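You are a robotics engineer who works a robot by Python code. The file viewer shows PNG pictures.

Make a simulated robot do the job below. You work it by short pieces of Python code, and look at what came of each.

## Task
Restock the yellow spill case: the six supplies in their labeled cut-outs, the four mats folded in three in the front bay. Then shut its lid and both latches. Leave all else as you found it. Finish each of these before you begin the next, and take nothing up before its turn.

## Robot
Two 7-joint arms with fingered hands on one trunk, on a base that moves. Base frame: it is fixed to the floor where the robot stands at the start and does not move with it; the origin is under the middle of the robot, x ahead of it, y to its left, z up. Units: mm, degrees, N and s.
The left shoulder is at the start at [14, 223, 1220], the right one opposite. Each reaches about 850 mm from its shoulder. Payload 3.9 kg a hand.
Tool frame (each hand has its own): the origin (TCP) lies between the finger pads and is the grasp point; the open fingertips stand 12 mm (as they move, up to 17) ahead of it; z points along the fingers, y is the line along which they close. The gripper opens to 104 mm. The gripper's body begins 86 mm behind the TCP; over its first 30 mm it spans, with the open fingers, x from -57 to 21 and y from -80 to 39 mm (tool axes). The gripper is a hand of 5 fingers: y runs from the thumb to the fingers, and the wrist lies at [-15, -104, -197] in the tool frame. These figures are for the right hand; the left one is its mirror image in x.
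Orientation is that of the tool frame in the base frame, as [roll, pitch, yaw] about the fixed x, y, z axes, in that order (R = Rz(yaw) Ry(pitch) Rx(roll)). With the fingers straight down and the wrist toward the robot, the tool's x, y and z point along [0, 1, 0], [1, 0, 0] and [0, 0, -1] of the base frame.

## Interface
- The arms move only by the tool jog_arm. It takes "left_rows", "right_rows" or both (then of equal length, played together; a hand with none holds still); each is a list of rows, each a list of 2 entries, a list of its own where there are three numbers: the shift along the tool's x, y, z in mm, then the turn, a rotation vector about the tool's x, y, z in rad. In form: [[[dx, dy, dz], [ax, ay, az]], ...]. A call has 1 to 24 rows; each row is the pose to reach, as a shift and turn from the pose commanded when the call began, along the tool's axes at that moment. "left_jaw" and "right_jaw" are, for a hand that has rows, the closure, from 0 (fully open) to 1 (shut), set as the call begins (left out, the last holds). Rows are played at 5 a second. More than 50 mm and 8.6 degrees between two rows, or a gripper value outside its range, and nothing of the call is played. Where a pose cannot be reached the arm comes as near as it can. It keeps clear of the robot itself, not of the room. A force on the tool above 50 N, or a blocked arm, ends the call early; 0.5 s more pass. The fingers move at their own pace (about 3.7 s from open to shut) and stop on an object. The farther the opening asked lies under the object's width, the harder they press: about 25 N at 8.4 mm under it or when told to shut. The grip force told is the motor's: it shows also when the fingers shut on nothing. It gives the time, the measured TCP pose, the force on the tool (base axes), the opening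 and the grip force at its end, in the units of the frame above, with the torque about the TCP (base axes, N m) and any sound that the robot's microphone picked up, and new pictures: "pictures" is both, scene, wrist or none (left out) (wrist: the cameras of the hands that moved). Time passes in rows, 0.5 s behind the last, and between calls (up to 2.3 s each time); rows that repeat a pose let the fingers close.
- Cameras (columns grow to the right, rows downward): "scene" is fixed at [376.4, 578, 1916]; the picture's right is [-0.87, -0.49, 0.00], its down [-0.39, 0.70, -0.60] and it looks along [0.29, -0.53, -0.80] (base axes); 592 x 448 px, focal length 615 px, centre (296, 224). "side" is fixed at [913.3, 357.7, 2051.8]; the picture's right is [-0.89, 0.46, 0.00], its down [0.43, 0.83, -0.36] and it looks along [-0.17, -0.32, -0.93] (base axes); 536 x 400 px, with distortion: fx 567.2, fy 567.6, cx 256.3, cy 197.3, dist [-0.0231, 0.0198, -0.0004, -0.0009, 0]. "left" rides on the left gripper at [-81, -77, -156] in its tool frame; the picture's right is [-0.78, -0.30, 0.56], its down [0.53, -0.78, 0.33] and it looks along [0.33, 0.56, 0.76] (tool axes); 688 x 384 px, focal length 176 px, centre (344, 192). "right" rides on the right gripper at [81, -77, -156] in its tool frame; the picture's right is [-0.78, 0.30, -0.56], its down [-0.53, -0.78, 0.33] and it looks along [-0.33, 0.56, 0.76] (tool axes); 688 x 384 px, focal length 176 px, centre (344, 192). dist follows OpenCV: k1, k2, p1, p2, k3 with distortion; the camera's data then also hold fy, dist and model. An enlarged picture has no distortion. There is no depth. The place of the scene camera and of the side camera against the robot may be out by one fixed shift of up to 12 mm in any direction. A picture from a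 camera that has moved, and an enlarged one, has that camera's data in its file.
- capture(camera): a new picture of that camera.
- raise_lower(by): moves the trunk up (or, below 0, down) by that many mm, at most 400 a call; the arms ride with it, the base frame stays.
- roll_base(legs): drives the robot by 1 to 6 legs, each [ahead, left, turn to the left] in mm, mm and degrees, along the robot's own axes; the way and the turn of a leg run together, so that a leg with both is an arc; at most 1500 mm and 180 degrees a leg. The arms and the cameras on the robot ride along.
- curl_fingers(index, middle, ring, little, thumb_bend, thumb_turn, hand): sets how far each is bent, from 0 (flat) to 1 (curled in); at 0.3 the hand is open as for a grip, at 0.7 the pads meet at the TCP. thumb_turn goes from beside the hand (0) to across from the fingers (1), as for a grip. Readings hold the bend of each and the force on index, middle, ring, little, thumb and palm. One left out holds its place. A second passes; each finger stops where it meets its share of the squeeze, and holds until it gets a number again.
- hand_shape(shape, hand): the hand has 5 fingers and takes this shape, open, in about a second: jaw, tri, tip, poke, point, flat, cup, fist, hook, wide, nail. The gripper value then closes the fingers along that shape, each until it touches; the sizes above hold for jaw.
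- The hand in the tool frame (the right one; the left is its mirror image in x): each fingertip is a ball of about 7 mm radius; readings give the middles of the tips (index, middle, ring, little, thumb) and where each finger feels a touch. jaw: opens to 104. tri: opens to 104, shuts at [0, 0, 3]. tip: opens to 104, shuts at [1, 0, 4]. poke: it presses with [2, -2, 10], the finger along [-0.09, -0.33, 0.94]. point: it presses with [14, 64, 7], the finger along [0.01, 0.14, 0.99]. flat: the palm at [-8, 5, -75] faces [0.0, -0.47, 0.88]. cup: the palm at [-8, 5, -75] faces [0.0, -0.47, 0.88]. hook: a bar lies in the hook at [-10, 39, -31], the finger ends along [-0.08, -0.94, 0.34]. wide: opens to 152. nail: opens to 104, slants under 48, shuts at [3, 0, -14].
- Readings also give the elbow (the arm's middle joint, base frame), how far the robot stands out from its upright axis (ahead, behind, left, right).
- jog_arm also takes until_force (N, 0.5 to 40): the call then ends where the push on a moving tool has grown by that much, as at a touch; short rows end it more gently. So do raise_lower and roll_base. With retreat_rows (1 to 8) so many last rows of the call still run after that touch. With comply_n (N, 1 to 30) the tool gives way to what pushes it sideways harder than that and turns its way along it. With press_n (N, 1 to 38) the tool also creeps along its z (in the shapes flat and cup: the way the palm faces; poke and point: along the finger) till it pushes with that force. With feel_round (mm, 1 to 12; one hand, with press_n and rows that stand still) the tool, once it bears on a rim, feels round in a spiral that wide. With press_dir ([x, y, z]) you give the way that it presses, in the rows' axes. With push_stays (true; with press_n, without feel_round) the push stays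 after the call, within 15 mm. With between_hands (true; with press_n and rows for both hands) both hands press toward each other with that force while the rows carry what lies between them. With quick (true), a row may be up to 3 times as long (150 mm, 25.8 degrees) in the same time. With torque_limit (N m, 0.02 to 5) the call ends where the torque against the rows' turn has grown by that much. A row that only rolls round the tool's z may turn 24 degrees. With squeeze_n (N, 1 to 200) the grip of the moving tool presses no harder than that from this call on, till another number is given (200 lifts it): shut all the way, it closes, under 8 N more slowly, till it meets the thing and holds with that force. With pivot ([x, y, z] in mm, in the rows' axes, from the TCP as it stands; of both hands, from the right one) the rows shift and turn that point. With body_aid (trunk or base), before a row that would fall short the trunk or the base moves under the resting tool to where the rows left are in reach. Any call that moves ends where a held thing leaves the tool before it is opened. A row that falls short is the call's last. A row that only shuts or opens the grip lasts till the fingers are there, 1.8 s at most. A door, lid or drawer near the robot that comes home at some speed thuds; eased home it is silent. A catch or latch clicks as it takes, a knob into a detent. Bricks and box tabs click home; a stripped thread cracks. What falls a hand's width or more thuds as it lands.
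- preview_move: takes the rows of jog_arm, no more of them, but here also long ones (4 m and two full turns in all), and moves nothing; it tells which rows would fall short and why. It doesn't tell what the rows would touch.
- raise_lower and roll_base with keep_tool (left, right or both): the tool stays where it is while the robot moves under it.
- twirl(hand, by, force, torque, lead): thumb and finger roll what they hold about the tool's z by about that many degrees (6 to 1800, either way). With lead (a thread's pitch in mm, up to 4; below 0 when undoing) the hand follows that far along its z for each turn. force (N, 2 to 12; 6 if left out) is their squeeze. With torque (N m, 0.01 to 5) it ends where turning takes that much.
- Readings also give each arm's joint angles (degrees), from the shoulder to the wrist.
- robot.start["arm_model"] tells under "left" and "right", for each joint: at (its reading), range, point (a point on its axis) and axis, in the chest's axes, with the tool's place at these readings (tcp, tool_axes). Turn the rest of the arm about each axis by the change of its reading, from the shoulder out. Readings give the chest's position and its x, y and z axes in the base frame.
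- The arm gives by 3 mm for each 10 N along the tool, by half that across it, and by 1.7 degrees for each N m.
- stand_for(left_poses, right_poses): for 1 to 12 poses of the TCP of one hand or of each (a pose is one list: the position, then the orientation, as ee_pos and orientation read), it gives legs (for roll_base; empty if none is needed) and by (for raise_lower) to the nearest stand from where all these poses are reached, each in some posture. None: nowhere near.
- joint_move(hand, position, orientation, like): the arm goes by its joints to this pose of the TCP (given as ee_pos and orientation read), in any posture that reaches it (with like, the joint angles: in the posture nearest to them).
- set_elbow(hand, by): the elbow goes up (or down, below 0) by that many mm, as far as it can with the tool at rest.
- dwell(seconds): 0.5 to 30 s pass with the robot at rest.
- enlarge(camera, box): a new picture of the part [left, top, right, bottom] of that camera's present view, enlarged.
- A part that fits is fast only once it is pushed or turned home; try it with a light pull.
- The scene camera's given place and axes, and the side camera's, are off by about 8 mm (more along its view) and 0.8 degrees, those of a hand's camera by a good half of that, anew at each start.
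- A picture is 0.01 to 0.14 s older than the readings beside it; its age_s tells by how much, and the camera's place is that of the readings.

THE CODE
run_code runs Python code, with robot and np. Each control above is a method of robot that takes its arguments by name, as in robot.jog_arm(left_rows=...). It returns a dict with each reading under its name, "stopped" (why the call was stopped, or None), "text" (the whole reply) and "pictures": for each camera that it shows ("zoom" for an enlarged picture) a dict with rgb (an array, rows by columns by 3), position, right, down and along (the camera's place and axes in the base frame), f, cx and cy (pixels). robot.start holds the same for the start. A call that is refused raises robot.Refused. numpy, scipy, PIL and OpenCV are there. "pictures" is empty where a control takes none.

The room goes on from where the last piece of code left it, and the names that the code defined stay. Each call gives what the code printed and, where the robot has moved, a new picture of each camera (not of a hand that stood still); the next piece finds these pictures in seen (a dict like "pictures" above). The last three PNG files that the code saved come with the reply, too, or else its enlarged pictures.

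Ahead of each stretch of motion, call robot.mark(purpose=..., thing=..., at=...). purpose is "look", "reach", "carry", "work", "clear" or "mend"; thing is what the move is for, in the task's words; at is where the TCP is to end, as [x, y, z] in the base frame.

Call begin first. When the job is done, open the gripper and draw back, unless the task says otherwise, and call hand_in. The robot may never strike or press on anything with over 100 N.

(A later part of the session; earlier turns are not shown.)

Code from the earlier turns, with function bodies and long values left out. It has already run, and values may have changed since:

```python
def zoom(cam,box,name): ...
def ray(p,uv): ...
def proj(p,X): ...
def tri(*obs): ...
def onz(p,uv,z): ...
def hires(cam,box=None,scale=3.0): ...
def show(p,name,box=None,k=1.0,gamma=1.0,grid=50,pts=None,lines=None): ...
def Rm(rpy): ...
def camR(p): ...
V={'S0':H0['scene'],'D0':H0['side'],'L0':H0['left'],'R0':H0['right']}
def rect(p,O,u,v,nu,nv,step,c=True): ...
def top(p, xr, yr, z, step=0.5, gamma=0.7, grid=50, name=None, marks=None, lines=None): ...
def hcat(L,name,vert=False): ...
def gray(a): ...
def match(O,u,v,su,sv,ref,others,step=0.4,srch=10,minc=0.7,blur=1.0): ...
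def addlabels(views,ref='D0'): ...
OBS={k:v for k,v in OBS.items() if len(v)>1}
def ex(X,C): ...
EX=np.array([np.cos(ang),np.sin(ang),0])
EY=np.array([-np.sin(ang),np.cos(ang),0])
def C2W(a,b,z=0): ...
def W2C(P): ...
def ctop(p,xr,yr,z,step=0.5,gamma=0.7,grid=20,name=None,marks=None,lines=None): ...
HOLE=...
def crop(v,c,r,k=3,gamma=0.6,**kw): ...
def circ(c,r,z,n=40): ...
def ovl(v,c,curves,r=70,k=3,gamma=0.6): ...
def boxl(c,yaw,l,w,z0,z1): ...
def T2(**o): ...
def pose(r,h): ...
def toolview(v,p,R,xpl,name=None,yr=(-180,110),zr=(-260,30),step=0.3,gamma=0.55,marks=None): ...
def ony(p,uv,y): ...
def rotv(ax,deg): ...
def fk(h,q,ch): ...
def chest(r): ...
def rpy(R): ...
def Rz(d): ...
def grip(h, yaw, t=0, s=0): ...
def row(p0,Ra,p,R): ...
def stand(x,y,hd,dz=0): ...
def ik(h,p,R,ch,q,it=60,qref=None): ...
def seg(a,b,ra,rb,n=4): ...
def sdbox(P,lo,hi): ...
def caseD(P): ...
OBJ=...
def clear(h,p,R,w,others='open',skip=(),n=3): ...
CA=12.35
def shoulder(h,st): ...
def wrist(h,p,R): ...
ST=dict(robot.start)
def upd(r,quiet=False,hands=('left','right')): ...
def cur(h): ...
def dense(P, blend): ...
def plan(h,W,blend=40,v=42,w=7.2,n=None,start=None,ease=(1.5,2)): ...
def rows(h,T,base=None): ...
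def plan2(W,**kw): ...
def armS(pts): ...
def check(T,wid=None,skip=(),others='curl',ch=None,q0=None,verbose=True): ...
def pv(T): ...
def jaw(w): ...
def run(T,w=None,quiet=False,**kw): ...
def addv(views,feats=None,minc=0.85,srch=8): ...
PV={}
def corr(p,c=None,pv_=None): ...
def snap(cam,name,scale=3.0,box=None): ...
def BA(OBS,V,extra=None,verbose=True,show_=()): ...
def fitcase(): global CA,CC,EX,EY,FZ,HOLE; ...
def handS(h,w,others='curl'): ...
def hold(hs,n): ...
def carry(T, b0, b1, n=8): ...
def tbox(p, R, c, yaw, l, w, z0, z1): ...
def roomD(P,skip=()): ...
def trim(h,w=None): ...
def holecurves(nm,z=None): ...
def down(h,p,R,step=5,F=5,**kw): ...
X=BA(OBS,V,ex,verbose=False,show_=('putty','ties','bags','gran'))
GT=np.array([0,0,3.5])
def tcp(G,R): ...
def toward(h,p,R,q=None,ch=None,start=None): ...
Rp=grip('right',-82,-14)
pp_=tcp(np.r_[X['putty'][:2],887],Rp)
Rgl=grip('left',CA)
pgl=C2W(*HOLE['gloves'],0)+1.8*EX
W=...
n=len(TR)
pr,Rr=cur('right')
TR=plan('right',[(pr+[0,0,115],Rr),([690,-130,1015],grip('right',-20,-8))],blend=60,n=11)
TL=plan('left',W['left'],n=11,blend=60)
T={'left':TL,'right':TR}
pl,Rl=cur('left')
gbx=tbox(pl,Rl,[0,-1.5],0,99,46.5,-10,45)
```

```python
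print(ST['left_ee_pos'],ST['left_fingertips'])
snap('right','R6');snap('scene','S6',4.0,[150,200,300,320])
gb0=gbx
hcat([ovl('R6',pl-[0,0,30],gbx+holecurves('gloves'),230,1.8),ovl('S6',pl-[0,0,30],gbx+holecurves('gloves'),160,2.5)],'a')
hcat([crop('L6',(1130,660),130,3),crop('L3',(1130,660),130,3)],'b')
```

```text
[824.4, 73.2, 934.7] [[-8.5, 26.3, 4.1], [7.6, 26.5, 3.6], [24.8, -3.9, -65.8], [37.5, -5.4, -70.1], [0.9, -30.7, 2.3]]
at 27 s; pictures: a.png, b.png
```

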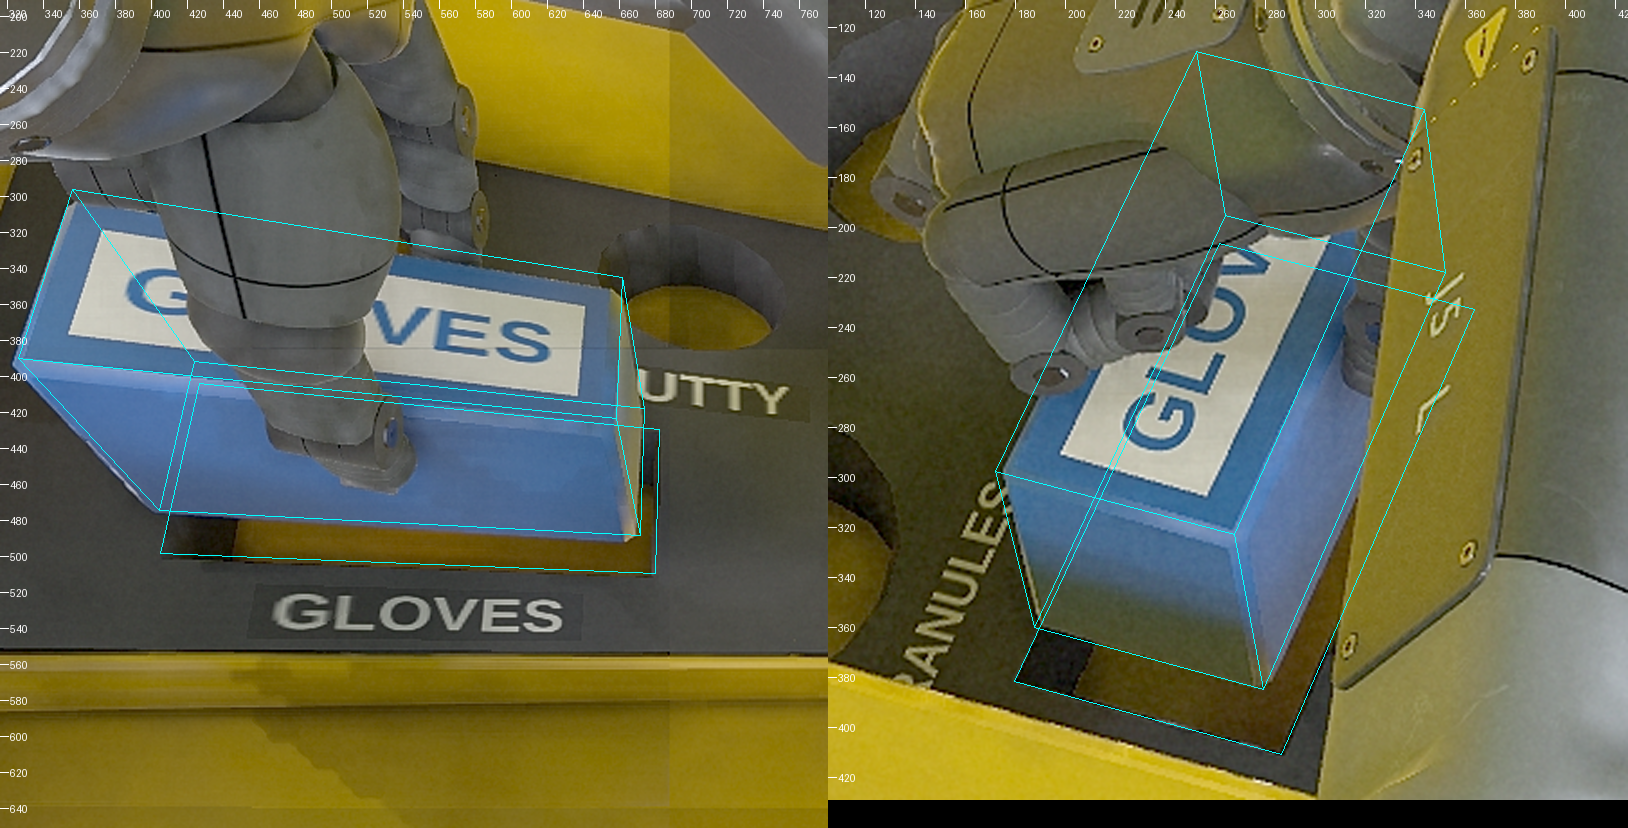

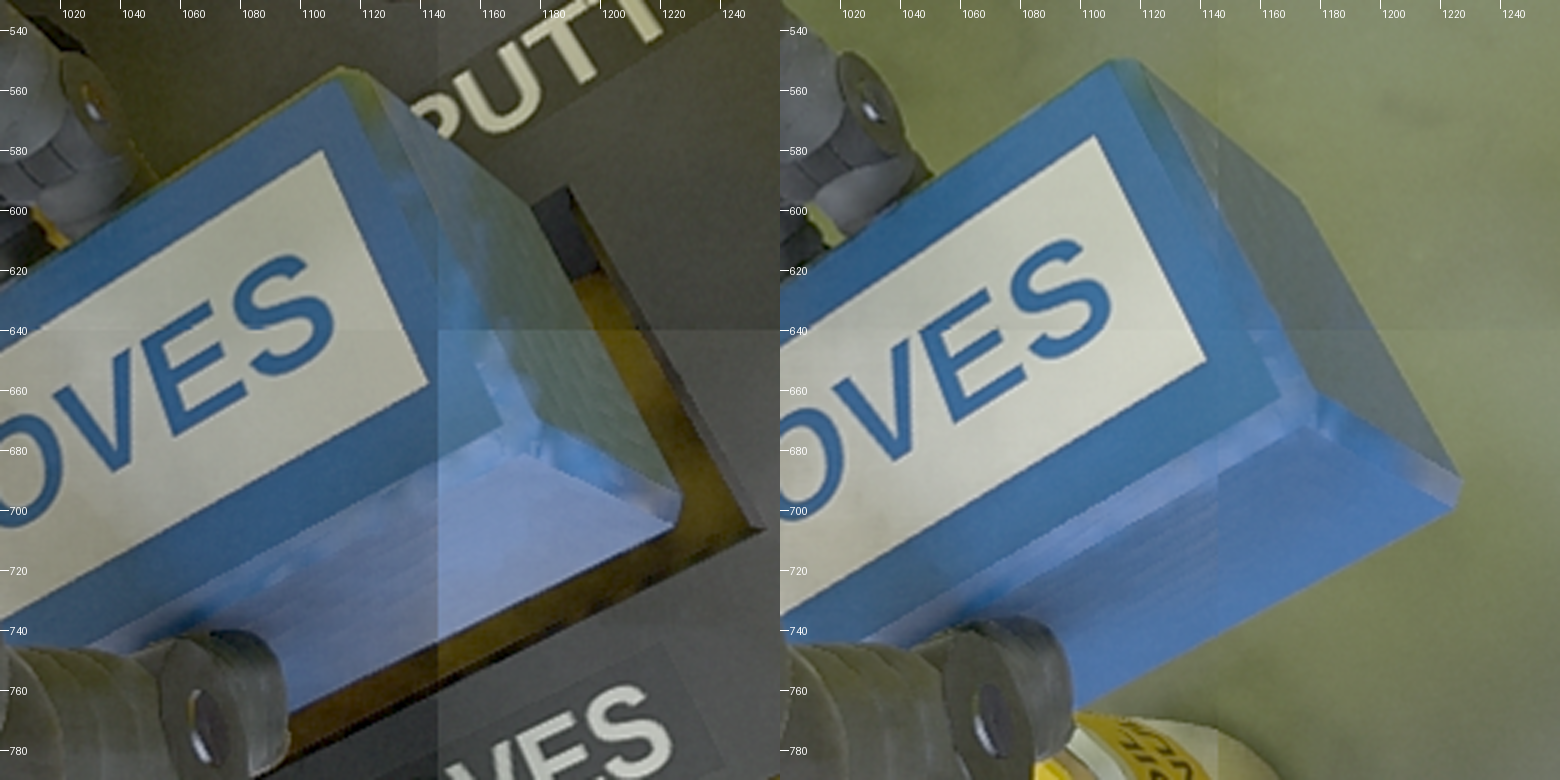

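```python
robot.mark(purpose='carry',thing='gloves',at=(pgl+[0,0,891]).tolist())
Rgl2=grip('left',CA+1.2)
r=down('left',pgl+0.8*EX-0.8*EY+[0,0,886],Rgl2,F=6)
```

```text
t 29.4 stopped: stopped in row 10 (left hand): the force on the tool changed by as much as was asked; the commanded pose now lies on the row's line, as far along as the tool got
  left [825.9, 73.9, 890.9] [179.7, 0.0, 103.2] F [0.4, 1.2, 1.3] w 39.6 g 18.1 ff [9.2, 8.9, 0.0, 0.1, 17.7, 0.0] q [72.9, -10.3, -88.2, 56.7, 35.6, -76.3, 81.0] el [558.0, 322.0, 1123.0]
   * left joints allow a turn about the tool's z of : [100.0, -20.0]
at 29 s; pictures: scene, left, side
```

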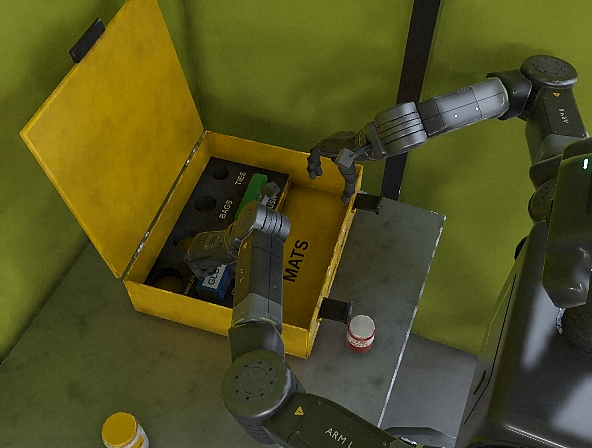

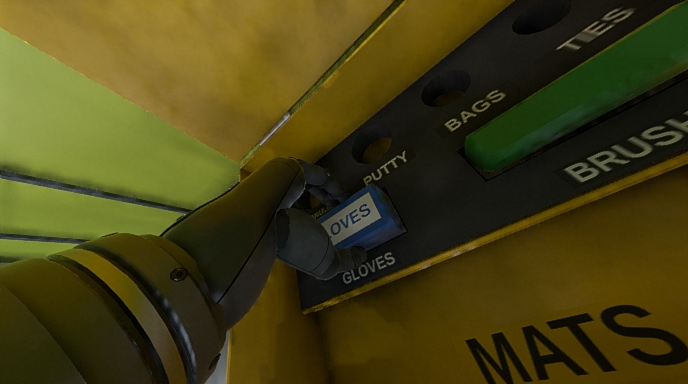

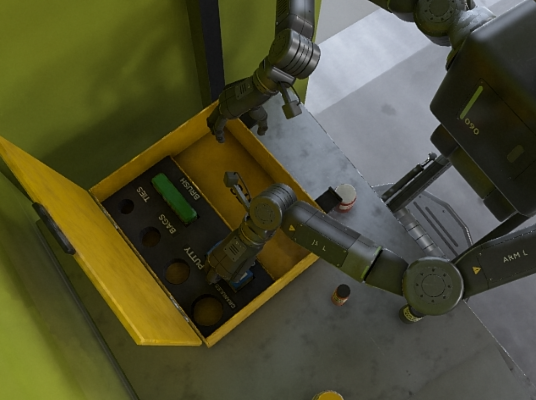

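```python
OBJ['gloves']=('b',C2W(*HOLE['gloves'])[:2],(CA,47,100),897)
robot.mark(purpose='clear',thing='gloves',at=[825,74,1000])
r=run(hold(['left'],2),{'left':60},quiet=True)
pl,Rl=cur('left')
Rgr=grip('left',-35,30);Ggr=np.array([779,412,908.]);pgr=tcp(Ggr,Rgr)
W={'left':[(pl+[0,0,125],Rl),([775,330,1025],grip('left',-20,20)),(pgr+[0,0,100],Rgr),(pgr+[0,0,55],Rgr)],
   'right':[(pp_+[25,-20,115],grip('right',-70,-14)),(pp_+[0,0,55],Rp)]}
TL=plan('left',W['left'],blend=60);n=len(TL)
TR=[cur('right')]*3+plan('right',W['right'],n=n-3,blend=60)
T={'left':TL,'right':TR}
QQ=check(T,{'left':82,'right':68},skip=('gloves',));pv(T)
Rgh=grip('left',CA-72,30);print(clear('left',tcp(C2W(*HOLE['gran'],912+-4),Rgh)+[0,0,4],Rgh,68,'curl'))
```

```text
left n 14 ikerr 0.0 q [ 81.  50. -91. 108.  40. -58.  21.] elbow [ 443.  625. 1181.] [((22, 0), 'foam'), ((25, 13), 'gran'), ((49, 0), 'lw'), ((55, 0), 'table'), ((71, 0), 'back')]
right n 14 ikerr 20.2 q [  93.   11. -112.  134.  -94.  111.   38.] elbow [ 624.  -88. 1224.] [((17, 13), 'latchL'), ((32, 13), 'putty'), ((45, 7), 'front'), ((48, 2), 'wall'), ((55, 6), 'post')]
arm-arm 69
preview: ['right hand would fall short: row 7, 8, 9, 10, 11, 12 (row 7: joint 4, 6 at its end (1 is at the shoulder); short by 20.0 mm and 4.0 degrees; another posture of the arm reaches the last pose; with body_aid the robot looks for a place from which the rows are in reach)']
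[(9.7, 'lw'), (13.6, 'back'), (21.8, 'lid')]
at 31 s; pictures: scene, left, side
```

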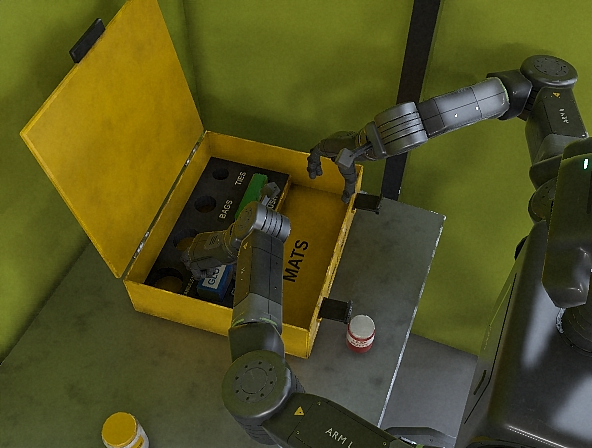

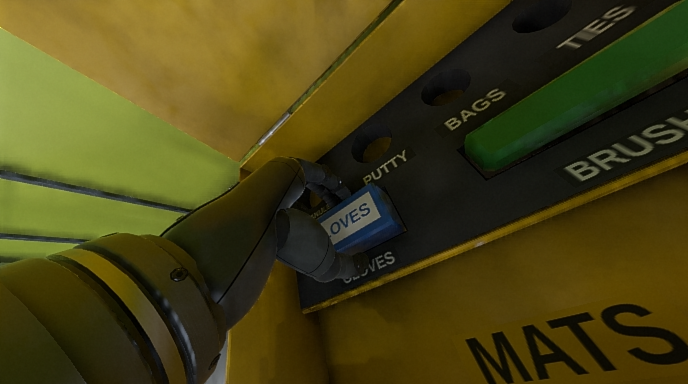

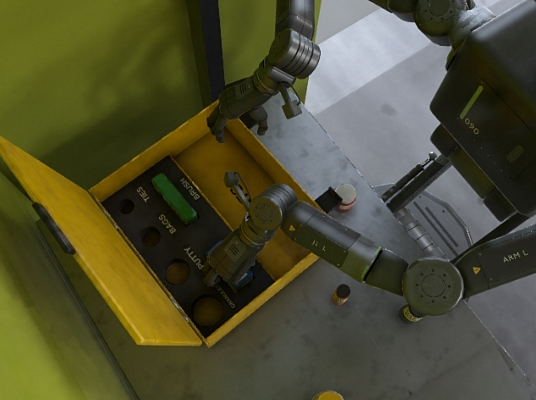

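```python
W['right']=[([665,10,1005],grip('right',-55,-10)),(pp_+[15,5,105],grip('right',-82,-12)),(pp_+[0,0,50],Rp)]
TR=[cur('right')]*4+plan('right',W['right'],n=n-2,blend=60)
TL=plan('left',W['left'],blend=60,n=n+2)
T={'left':TL,'right':TR}
QQ=check(T,{'left':82,'right':68},skip=('gloves',));r=pv(T)
if 'every row' in r['text']:
    robot.mark(purpose='reach',thing='granules and putty',at=pgr.tolist())
    r=run(T,{'left':82,'right':68})
    snap('left','L7');snap('right','R7')
    gr=np.array([779,412,931.]);pu=X['putty']
    hcat([ovl('L7',gr-[0,0,30],[circ(gr,27.5,gr[2]),circ(gr,30,842),circ(gr,30,917)],200,2),ovl('R7',pu-[0,0,30],[circ(pu,23,pu[2]),circ(pu,25,842),circ(pu,25,894)],200,2)],'a')
    show(V['L7'],'b',k=0.7,gamma=0.7)
```

```text
left n 16 ikerr 0.0 q [ 81.  50. -91. 108.  40. -58.  21.] elbow [ 443.  625. 1181.] [((20, 0), 'foam'), ((25, 15), 'gran'), ((49, 0), 'lw'), ((53, 0), 'table'), ((71, 0), 'back')]
right n 16 ikerr 0.1 q [  93.   10. -113.  133.  -94.  110.   38.] elbow [ 624.  -86. 1224.] [((16, 14), 'latchL'), ((27, 15), 'putty'), ((37, 10), 'front'), ((48, 3), 'wall'), ((59, 12), 'lw')]
arm-arm 20
preview: ['every row is in reach']
t 35.7 stopped: None
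  left [778.4, 409.7, 967.2] [-179.8, -30.1, 55.1] F [0.2, 0.4, -0.5] w 83.2 g 0.1 ff [0.0, 0.0, 0.0, 0.0, 0.1, 0.0] q [82.7, 49.4, -93.2, 108.0, 40.1, -58.3, 22.8] el [447.0, 625.0, 1188.0]
  right [527.1, 49.2, 939.8] [179.8, -14.1, 8.2] F [-0.9, 0.1, 0.6] w 68.0 g 0.0 ff [0.0, 0.0, 0.0, 0.0, 0.0, 0.0] q [100.8, 6.9, -119.1, 133.9, -91.3, 101.0, 38.6] el [620.0, -64.0, 1269.0]
   * left joints allow a turn about the tool's z of : [190.0, -90.0]
   * right joints allow a turn about the tool's z of : [170.0, -30.0]
at 36 s; pictures: scene, right, left, side, a.png, b.png
```

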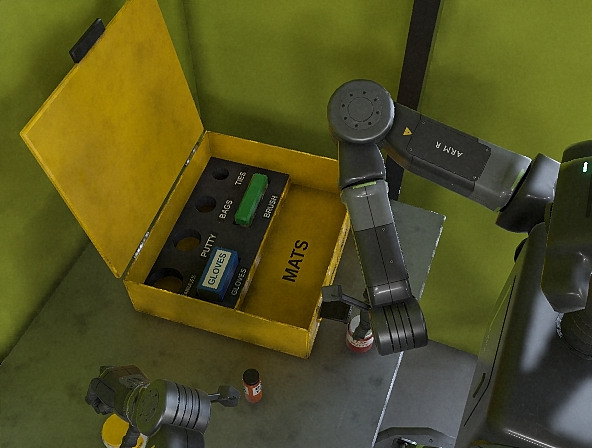

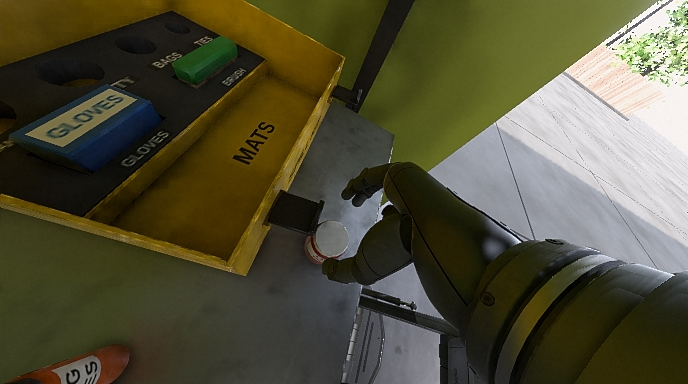

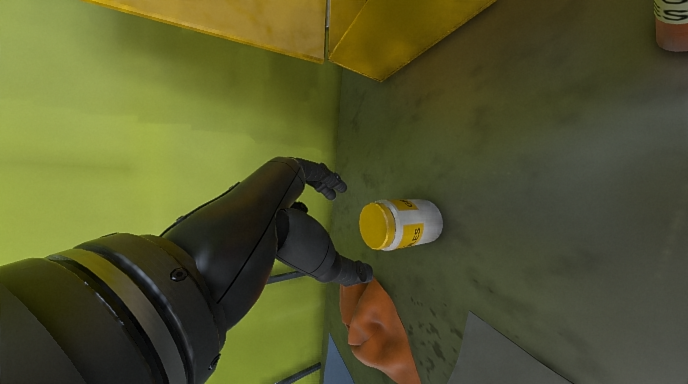

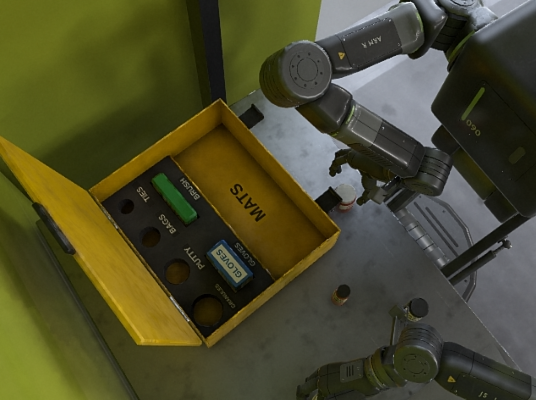

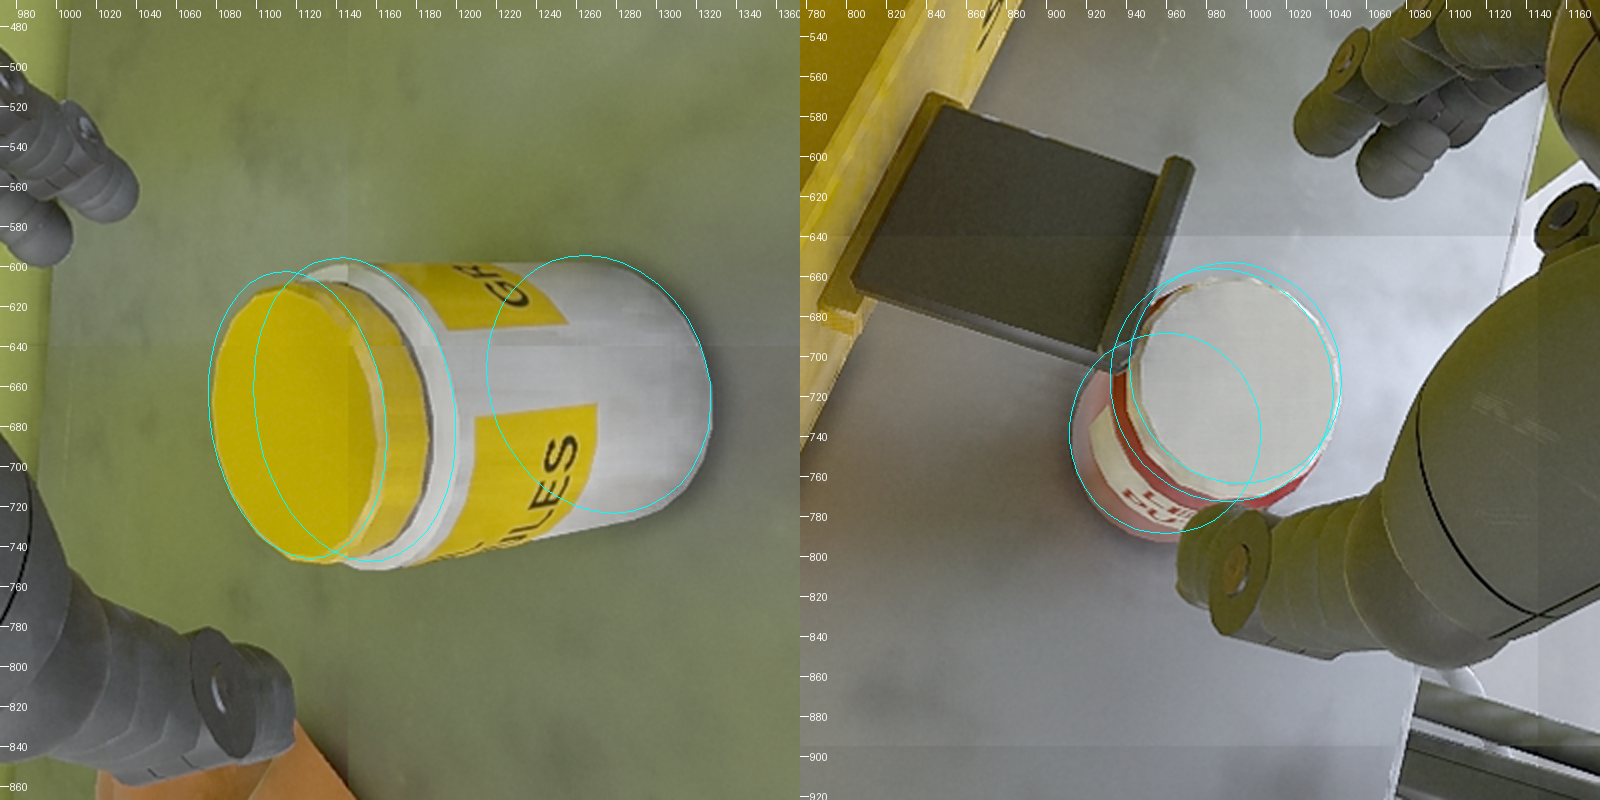

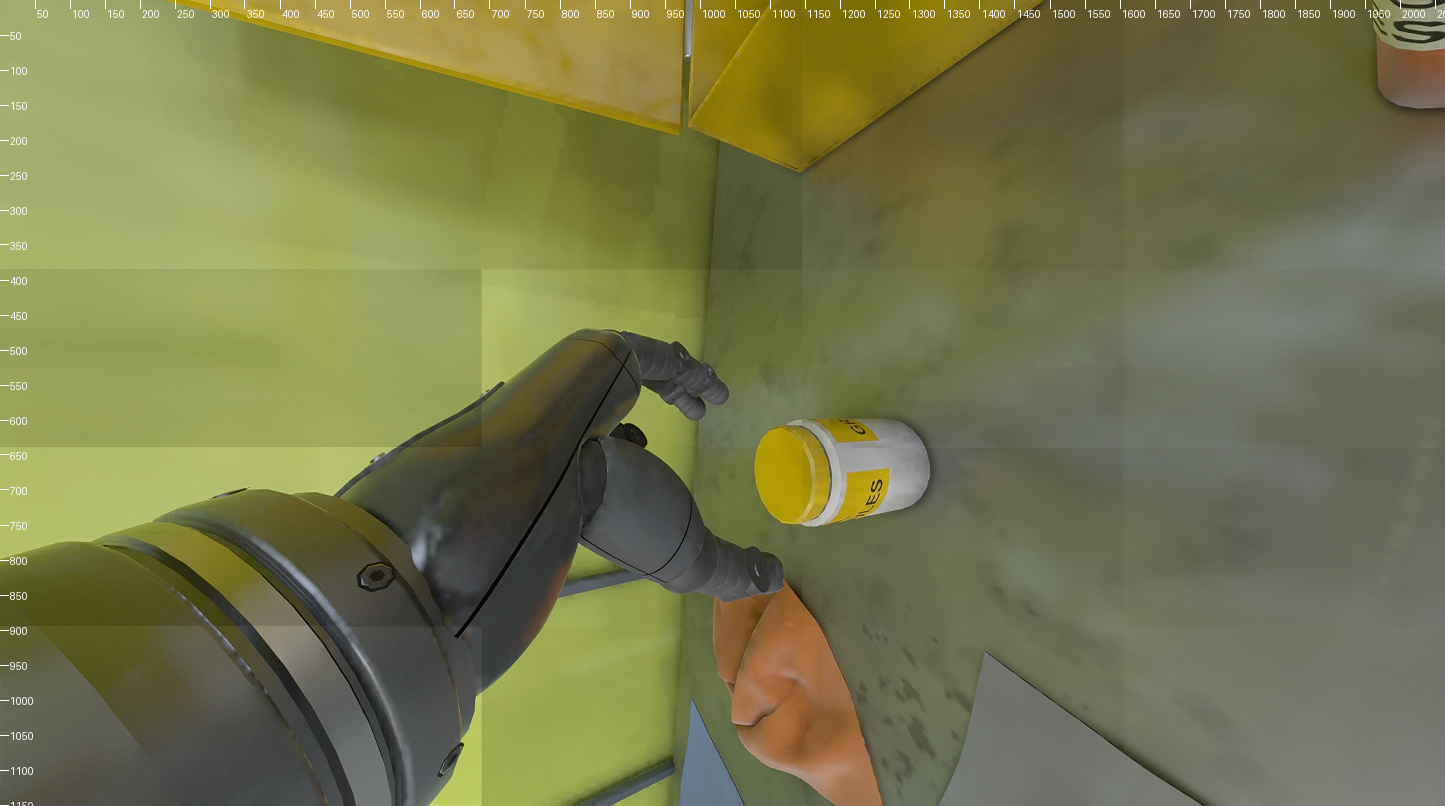

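```python
g1=onz(corr(V['L7']),(1119.5,677.5),931);p1=onz(corr(V['R7']),(993,714.5),904);print(g1,p1)
Ggr=np.r_[g1[:2],907];pgr=tcp(Ggr,Rgr);Gpu=np.r_[(p1[:2]*2+X['putty'][:2])/3,887.5];pp_=tcp(Gpu,Rp)
T=plan2({'left':[(pgr,Rgr)],'right':[(pp_,Rp)]},v=22)
check(T,{'left':76,'right':64});
r=run(T,{'left':76,'right':64})
if not r['stopped']:
    r=run({'left':[(pgr,Rgr)]*4,'right':[(pp_,Rp)]*4},{'left':42,'right':32},squeeze_n=18)
    print(r['left_fingertips'],r['right_fingertips'])
```

```text
[776.3 412.6 931. ] [527.2  53.1 904. ]
left n 5 ikerr 0.2 q [ 76.  48. -95. 105.  32. -53.  27.] elbow [ 446.  622. 1160.] [((6, 4), 'gran'), ((53, 4), 'table'), ((77, 4), 'bags'), ((96, 4), 'ties'), ((174, 4), 'lw')]
right n 5 ikerr 0.1 q [  95.    5. -125.  129.  -99.   98.   40.] elbow [ 622.  -50. 1232.] [((5, 4), 'putty'), ((14, 2), 'latchL'), ((35, 4), 'table'), ((66, 0), 'front'), ((72, 1), 'lw')]
arm-arm 154
t 37.1 stopped: None
  left [775.0, 411.5, 909.4] [179.9, -29.7, 54.8] F [0.4, 0.9, -0.6] w 74.5 g 0.1 ff [0.0, 0.0, 0.0, 0.0, 0.1, 0.1] q [75.4, 48.8, -94.1, 105.3, 32.0, -53.4, 26.2] el [444.0, 622.0, 1158.0]
  right [526.6, 51.4, 890.1] [-180.0, -13.8, 8.0] F [-0.8, -0.2, -0.1] w 64.8 g 0.1 ff [0.0, 0.0, 0.0, 0.0, 0.0, 0.0] q [94.5, 4.7, -125.3, 129.6, -98.7, 98.4, 39.6] el [622.0, -53.0, 1231.0]
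   * left joints allow a turn about the tool's z of : [190.0, -160.0]
   * right joints allow a turn about the tool's z of : [180.0, -60.0]
t 38.4 stopped: None
  left [775.5, 411.4, 910.3] [-179.9, -30.3, 55.1] F [0.3, 0.6, -0.7] w 51.8 g 18.7 ff [9.1, 8.1, 0.0, 0.0, 17.4, 0.0] q [75.4, 48.4, -94.1, 105.3, 31.4, -54.4, 26.7] el [446.0, 621.0, 1158.0]
  right [526.6, 51.9, 891.1] [-179.9, -14.2, 8.0] F [-1.0, 0.4, -0.1] w 40.3 g 17.9 ff [8.2, 8.1, 0.0, 0.1, 16.9, 0.0] q [94.6, 4.6, -125.2, 129.8, -98.8, 98.5, 40.0] el [622.0, -52.0, 1232.0]
   * left joints allow a turn about the tool's z of : [190.0, -160.0]
   * right joints allow a turn about the tool's z of : [180.0, -50.0]
[[-9.9, 33.1, 4.5], [9.0, 34.1, 3.9], [24.7, -7.4, -59.8], [35.6, -7.3, -66.4], [-0.2, -34.9, 2.3]] [[9.1, 28.3, 3.8], [-9.1, 27.2, 4.3], [-25.3, -6.6, -60.1], [-36.0, -8.8, -66.5], [0.1, -30.6, 3.2]]
at 38 s; pictures: scene, right, left, side
```

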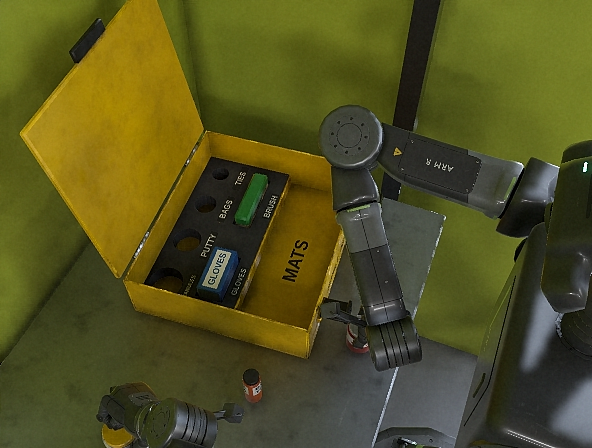

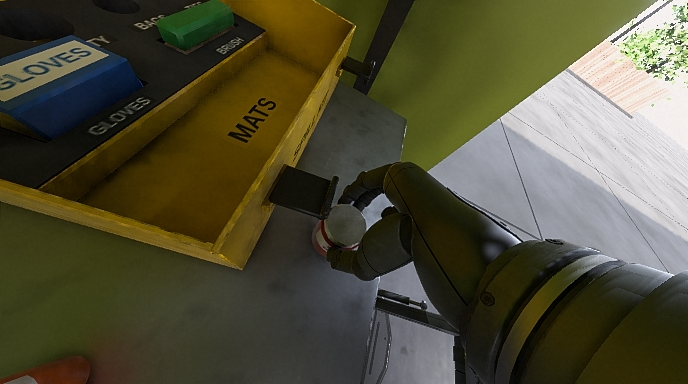

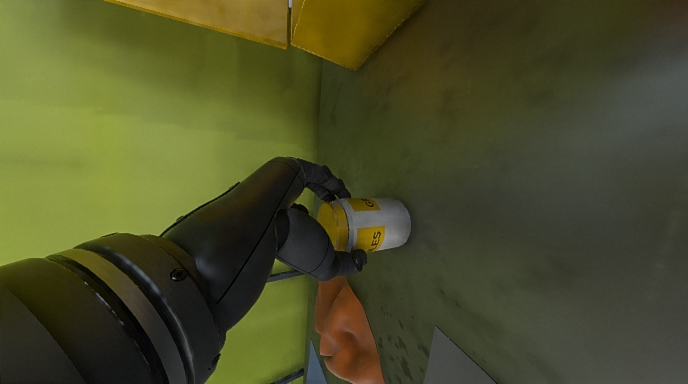

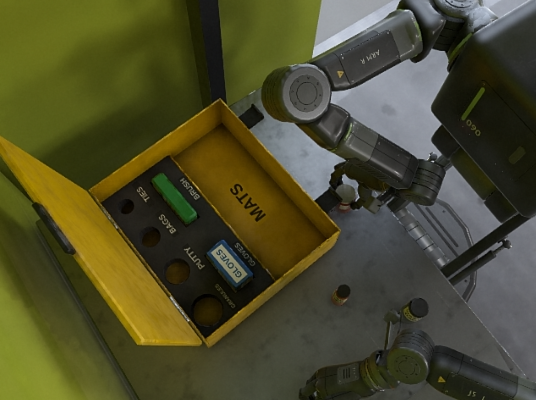

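```python
Gh=C2W(*HOLE['gran'],0);pgh=tcp(Gh+[0,0,911],Rgh)
Rph=grip('right',CA-77,-14);Gph=C2W(*HOLE['putty'],0);pph=tcp(Gph+[0,0,891.5],Rph)+0.7*Rph[:,1]
W={'left':[(pgr+[0,0,135],grip('left',-38,30)),(pgh+[-15,5,135],Rgh),(pgh+[0,0,90],Rgh),(pgh+[0,0,40],Rgh)],
   'right':[(pp_+[-12,-2,16],Rp),(pp_+[-10,0,110],Rp),([600,-10,1035],grip('right',-78,-14))]}
T={'left':plan('left',W['left'],blend=60,v=36)};n=len(T['left']);T['right']=plan('right',W['right'],blend=[0,8,45,0],n=n)
print(np.array([p for p,R in T['right']]).round())
QQ=check(T,{'left':60,'right':50},skip=('gran','putty'));r=pv(T)
if 'every row' in r['text']:
    robot.mark(purpose='carry',thing='granules',at=pgh.tolist())
    r=run(T)
    snap('left','L8')
    pl,Rl=cur('left');G=pl+Rl@GT
    ovl('L8',G-[0,0,40],[circ(G,27.5,G[2]+24),circ(G,30,G[2]-65),circ(G,30,G[2]+10)]+holecurves('gran'),200,2.5).save('a.png');print(G-Gh)
```

```text
[[ 523.   51.  896.]
 [ 515.   50.  909.]
 [ 515.   50.  923.]
 [ 515.   50.  938.]
 [ 515.   51.  952.]
 [ 516.   50.  967.]
 [ 519.   49.  981.]
 [ 525.   45.  994.]
 [ 534.   39. 1004.]
 [ 544.   31. 1011.]
 [ 555.   23. 1017.]
 [ 566.   15. 1021.]
 [ 577.    7. 1026.]
 [ 588.   -1. 1030.]
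 [ 597.   -8. 1034.]
 [ 600.  -10. 1035.]]
left n 16 ikerr 0.1 q [ 82.   3. -92.  59.  58. -43.  -7.] elbow [ 570.  400. 1170.] [((14, 15), 'lw'), ((15, 15), 'back'), ((21, 15), 'lid'), ((64, 15), 'foam'), ((68, 0), 'table')]
right n 16 ikerr 0.1 q [ 115.   30. -113.  137.  -91.  106.   10.] elbow [ 579. -196. 1334.] [((17, 0), 'latchL'), ((41, 0), 'table'), ((69, 0), 'front'), ((78, 0), 'lw'), ((158, 15), 'latchR')]
arm-arm 79
preview: ['every row is in reach']
t 42.9 stopped: None
  left [902.7, 134.0, 955.4] [179.9, -29.9, 30.4] F [-0.2, 0.2, -2.2] w 51.1 g 18.5 ff [9.1, 8.1, 0.1, 0.0, 17.3, 0.0] q [82.6, 3.9, -92.5, 60.8, 57.6, -43.1, -5.5] el [571.0, 404.0, 1172.0]
  right [599.2, -9.8, 1035.1] [-180.0, -13.8, 11.5] F [-0.6, 0.5, -1.4] w 38.9 g 18.1 ff [9.3, 8.4, 0.0, 0.0, 18.0, 0.0] q [121.7, 27.2, -118.9, 136.7, -87.9, 99.9, 10.5] el [570.0, -182.0, 1365.0]
   * left joints allow a turn about the tool's z of : [40.0, -100.0]
   * right joints allow a turn about the tool's z of : [200.0, -20.0]
[ -0.3  -0.  952.4]
at 43 s; pictures: scene, right, left, side, a.png
```

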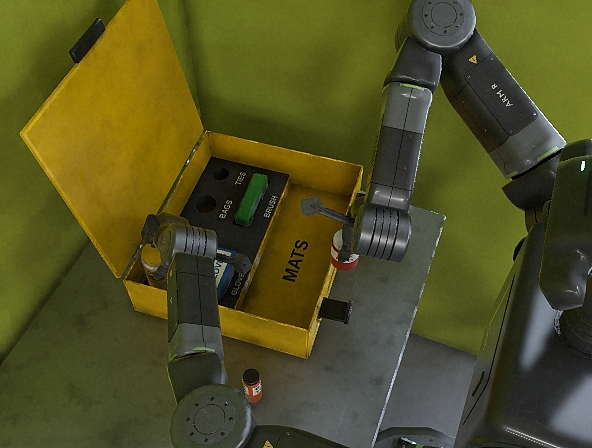

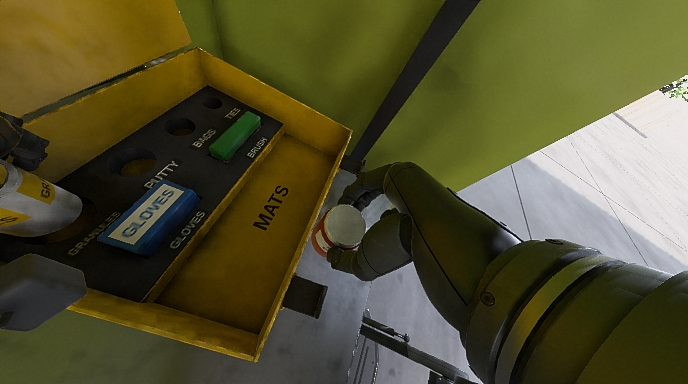

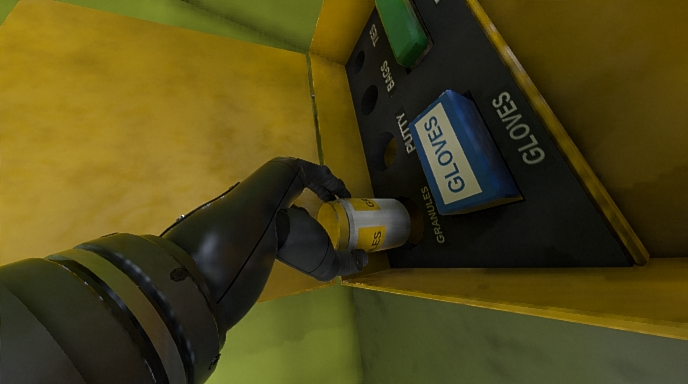

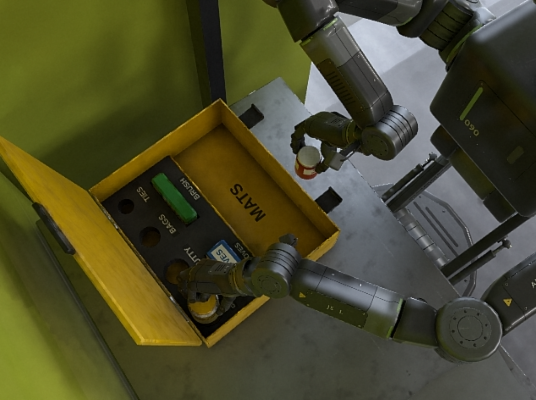

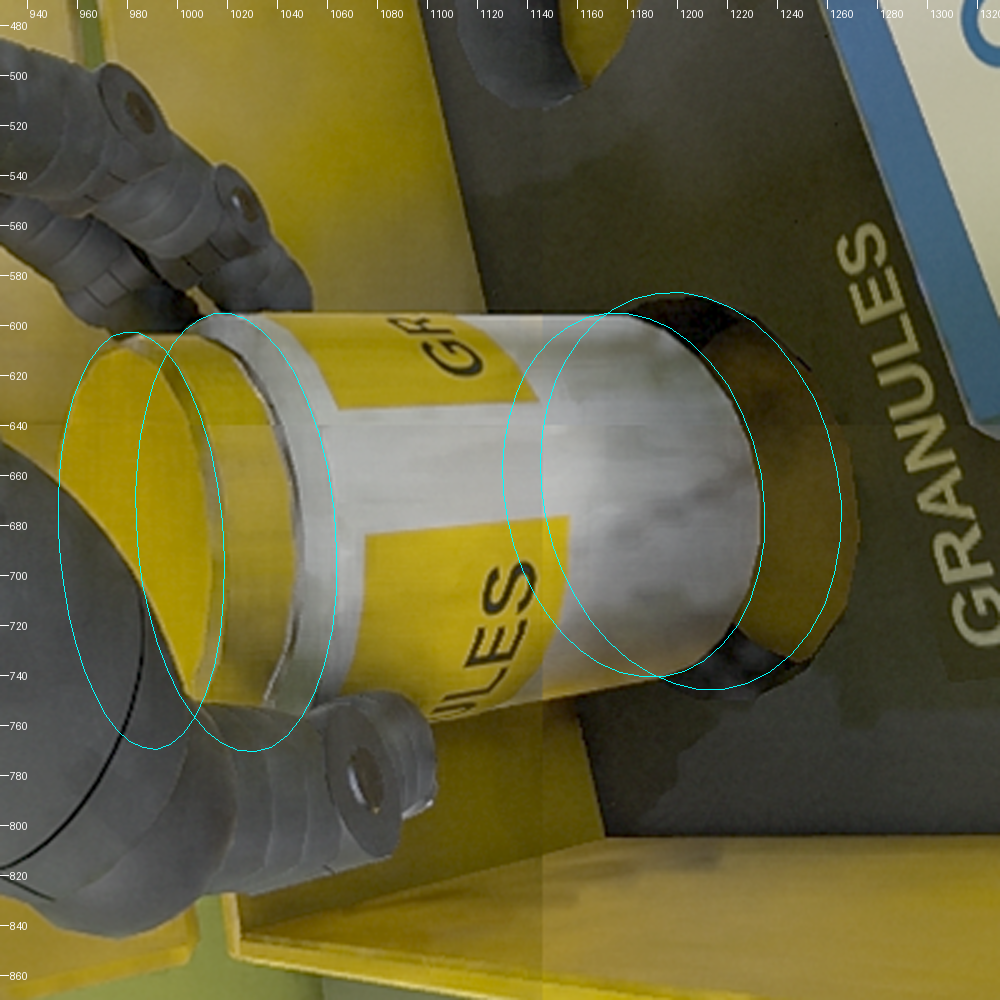

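```python
snap('right','R8');snap('side','D8',4.0,[140,250,280,360]);snap('scene','S8',4.0,[110,210,250,320])
addv(['L6','R6','R7','L8','R8'],srch=8,minc=0.9)
OBS['gran']['L7']=(1119.5,677.5);OBS['gran'].pop('L3');OBS['putty']['R7']=(993,714.5)
OBS['BLb']['L7']=(1145,246);OBS['BL']['L7']=(985,180);OBS['m2']['L7']=(1407,932)
X=BA(OBS,V,ex,verbose=False,show_=('putty','ties','bags','gran','BLb','BL','m2','tGRAN','tGLOVES'));fitcase()
print(PV['L8'],PV['L7'],PV['R7'],PV['R8'])
cv=[circ(G,26,G[2]+24),circ(G,30,G[2]-65),circ(G,30,G[2]+10)]+holecurves('gran')
hcat([hcat([ovl('L8',G-[0,0,40],cv,180,2),ovl('R8',G-[0,0,60],cv,180,2)],None),hcat([ovl('D8',G-[0,0,40],cv,120,3),ovl('S8',G-[0,0,40],cv,120,3)],None)],'a',True)
```

```text
tTIES {'L6': [-0.4, 0.1], 'R6': [-0.9, 1.4], 'L8': [-4.0, 2.6], 'R8': [-2.6, 0.8]}
tBAGS {'L6': [-0.4, -0.1], 'R6': [-0.6, 1.3], 'R7': [-3.1, 1.7], 'L8': [-3.3, 2.3], 'R8': [-2.5, 0.7]}
tPUTTY {'L6': [-0.2, -0.2], 'L8': [-2.5, 2.0], 'R8': [-2.3, 0.7]}
tGLOVES {'L6': [-0.4, -0.3], 'R6': [-0.1, 0.9], 'R7': [-2.5, 1.7], 'L8': [-2.3, 1.5], 'R8': [-2.2, 0.9]}
tBRUSH {'L6': [-0.5, 0.0], 'R6': [-0.6, 1.1], 'R7': [-3.4, 1.7], 'R8': [-2.6, 0.9]}
tMATS {'L6': [-0.6, -0.1], 'R6': [-0.3, 0.8], 'R7': [-2.9, 1.6], 'R8': [-2.4, 0.9]}
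scene [1.08, 3.79, 24.91, -0.05, 0.21, -0.16]
side [3.64, 9.39, 0.23, 0.14, 0.05, -0.47]
left [-0.12, -0.3, 2.58, -0.14, -0.44, 0.35]
right [-0.54, -4.7, -2.38, -0.32, 0.06, 0.48]
{'L8': [0.01, 0.02, 0.13, -0.02, -0.01, -0.03], 'R8': [-0.04, 0.16, 0.14, -0.02, 0.03, 0.01], 'R5': [-0.18, -0.4, -0.02, 0.02, -0.01, 0.03], 'R4': [0.19, 0.01, 0.03, -0.02, 0.02, 0.02]}
BL [935.  202.7 950.3] {'S0': [0.3, -1.5], 'L0': [-0.6, -0.0], 'L1': [-0.8, 1.4], 'R2': [0.4, 0.1], 'R3': [-0.1, -0.0], 'L3': [0.4, 0.3], 'L7': [-0.4, 0.3]}
putty [528.2  51.2 902.8] {'S0': [0.3, 0.8], 'D0': [1.4, -0.5], 'L0': [-3.3, 0.5], 'R0': [1.1, -0.0], 'R7': [1.6, -1.0]}
ties [646.  236.4 922.9] {'S0': [-0.7, 0.5], 'D0': [-0.6, 0.5], 'L0': [-1.0, -0.9], 'L1': [-0.1, 0.2], 'L2': [0.0, 1.0], 'R2': [1.1, 0.8]}
BLb [934.6 203.3 841.5] {'D0': [0.3, 0.1], 'S0': [1.2, -0.1], 'L1': [0.7, 0.3], 'L2': [-0.5, -0.2], 'R2': [-0.4, -0.0], 'L3': [0.1, -1.1], 'L7': [-0.2, 0.4]}
tGRAN [859.  119.5 874.1] {'D0': [-0.1, -0.2], 'S0': [0.0, -0.1], 'L0': [-0.1, -0.1], 'R0': [-0.2, 0.1], 'L3': [-0.1, 0.1], 'R3': [-0.0, 0.0], 'R4': [0.0, -0.0], 'R5': [-0.0, -0.0]}
tGLOVES [781.3  66.1 874.1] {'D0': [-0.0, -0.1], 'S0': [0.1, -0.1], 'L0': [0.2, -0.1], 'R0': [-0.2, 0.1], 'L1': [0.0, -0.2], 'R1': [-0.1, 0.0], 'R4': [0.1, 0.1], 'R5': [0.0, 0.0], 'L6': [-0.1, 0.1], 'R6': [0.0, 0.1], 'R7': [-0.2, 0.2], 'L8': [-0.0, 0.0], 'R8': [-0.1, 0.0]}
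bags [530.1 334.7 930.8] {'D0': [0.2, 0.8], 'L1': [0.8, 1.4], 'L2': [-1.4, 0.0], 'R2': [1.9, 0.5]}
gran [779.3 414.  930.7] {'S0': [-0.1, 0.1], 'L1': [-0.8, 0.6], 'L2': [-0.2, 1.1], 'L7': [-0.4, -1.1]}
m2 [696.2 486.2 841.7] {'L1': [-0.9, -1.7], 'L2': [0.4, -0.7], 'R2': [-0.3, 0.4], 'L3': [-0.4, -0.2], 'L7': [0.5, 0.3]}
case [806.9 -28.7   0. ] 12.15 0.989 874.1 {'gran': [904.8, 136.9], 'putty': [927.1, 33.1], 'bags': [947.7, -62.6], 'ties': [966.7, -150.8], 'gloves': [823.1, 75.5], 'brush': [864.5, -116.4]}
[ 0.   0.   0.1 -0.  -0.  -0. ] [-0.4 -0.3 -0.  -0.  -0.  -0. ] [ 0.2 -0.3 -0.4 -0.   0.  -0. ] [-0.   0.2  0.1 -0.   0.   0. ]
at 43 s; pictures: a.png
```

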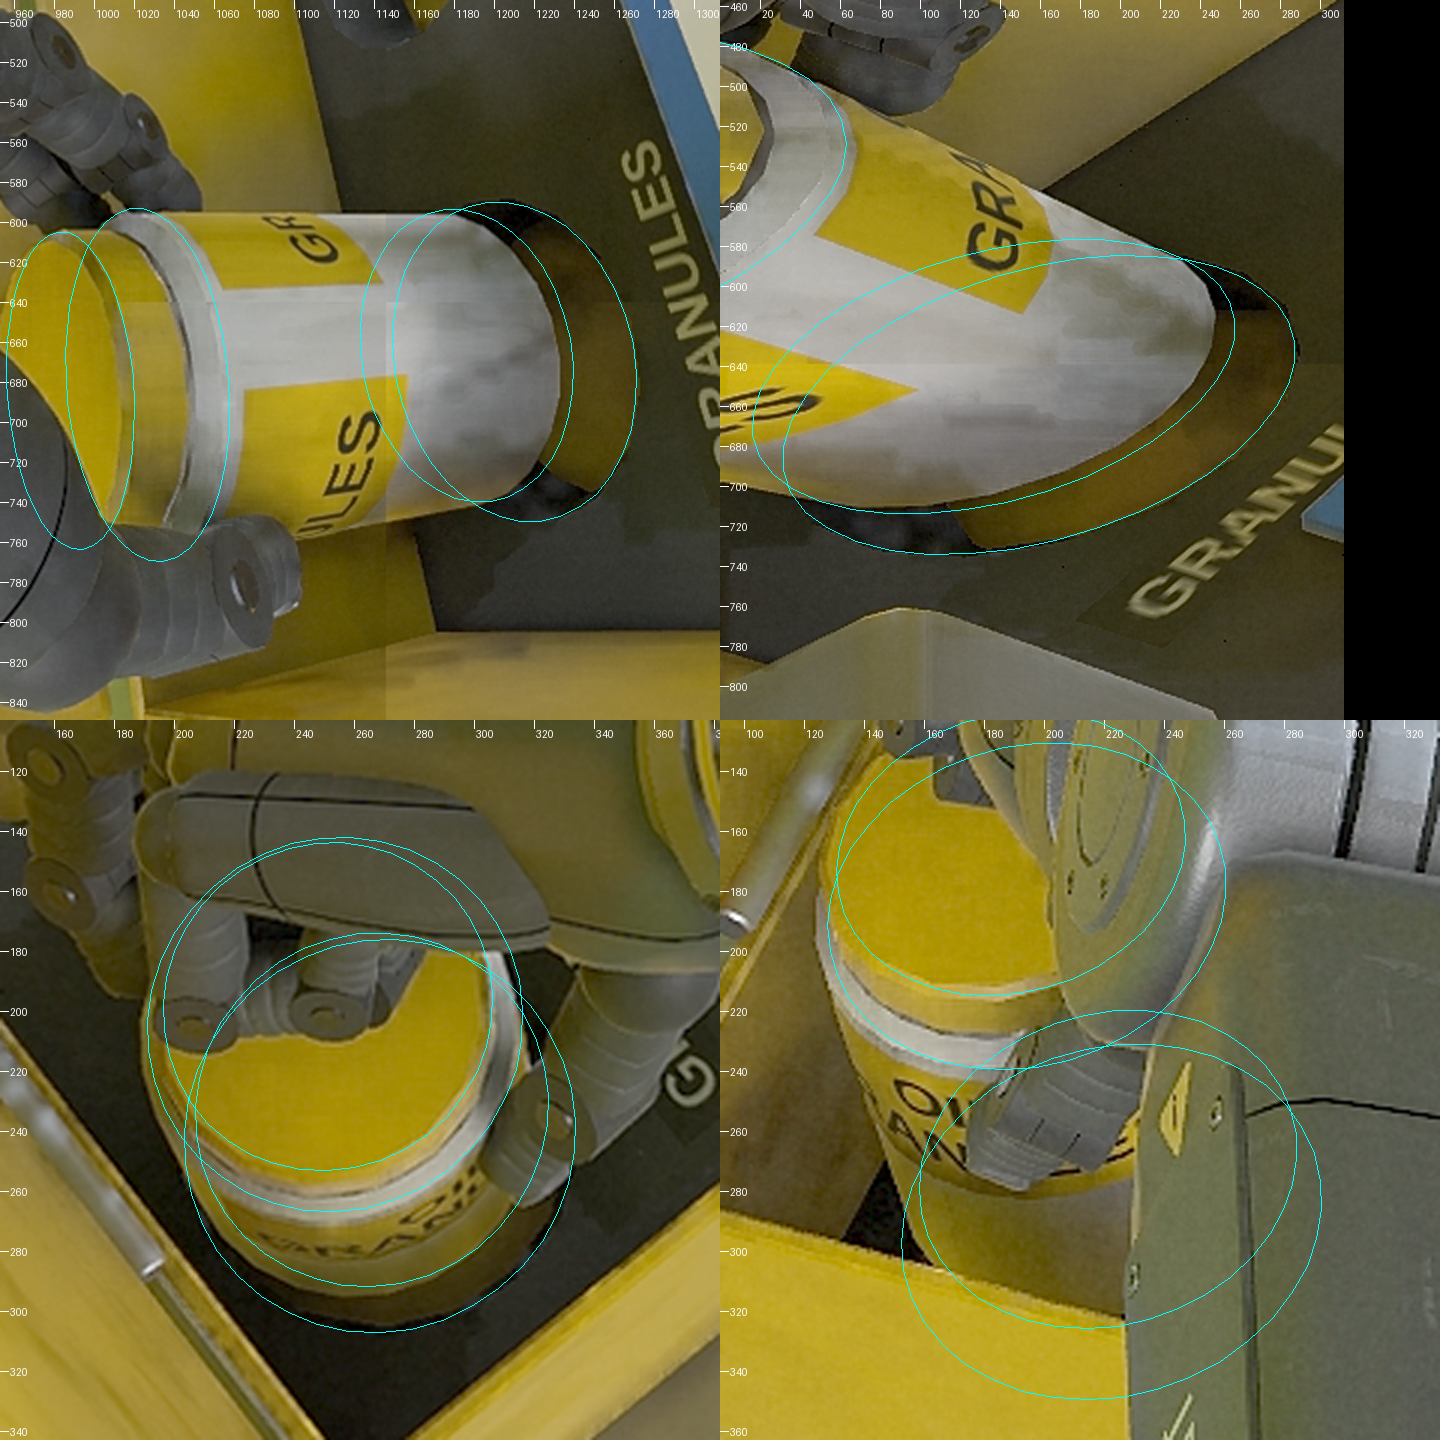

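```python
off=np.array([2.7,0.3,0]);pgh=tcp(C2W(*HOLE['gran'],911)-off,Rgh)
print(clear('left',pgh,Rgh,66,'curl',skip=('gran',)))
robot.mark(purpose='carry',thing='granules',at=pgh.tolist())
r=down('left',pgh-[0,0,5],Rgh,F=6);print(cur('left')[0]-pgh)
```

```text
[(10.1, 'lw'), (16.7, 'back'), (23.6, 'foam')]
t 45.6 stopped: stopped in row 10 (left hand): the force on the tool changed by as much as was asked; the commanded pose now lies on the row's line, as far along as the tool got
  left [900.5, 135.4, 915.1] [179.9, -29.8, 30.0] F [0.6, 0.1, -0.2] w 51.1 g 18.0 ff [9.2, 8.4, 0.0, 0.0, 17.2, 0.1] q [78.5, 3.4, -93.1, 58.7, 54.6, -39.7, -5.6] el [567.0, 401.0, 1149.0]
   * left joints allow a turn about the tool's z of : [40.0, -90.0]
[-0.  -0.3  1.1]
at 46 s; pictures: scene, left, side
```

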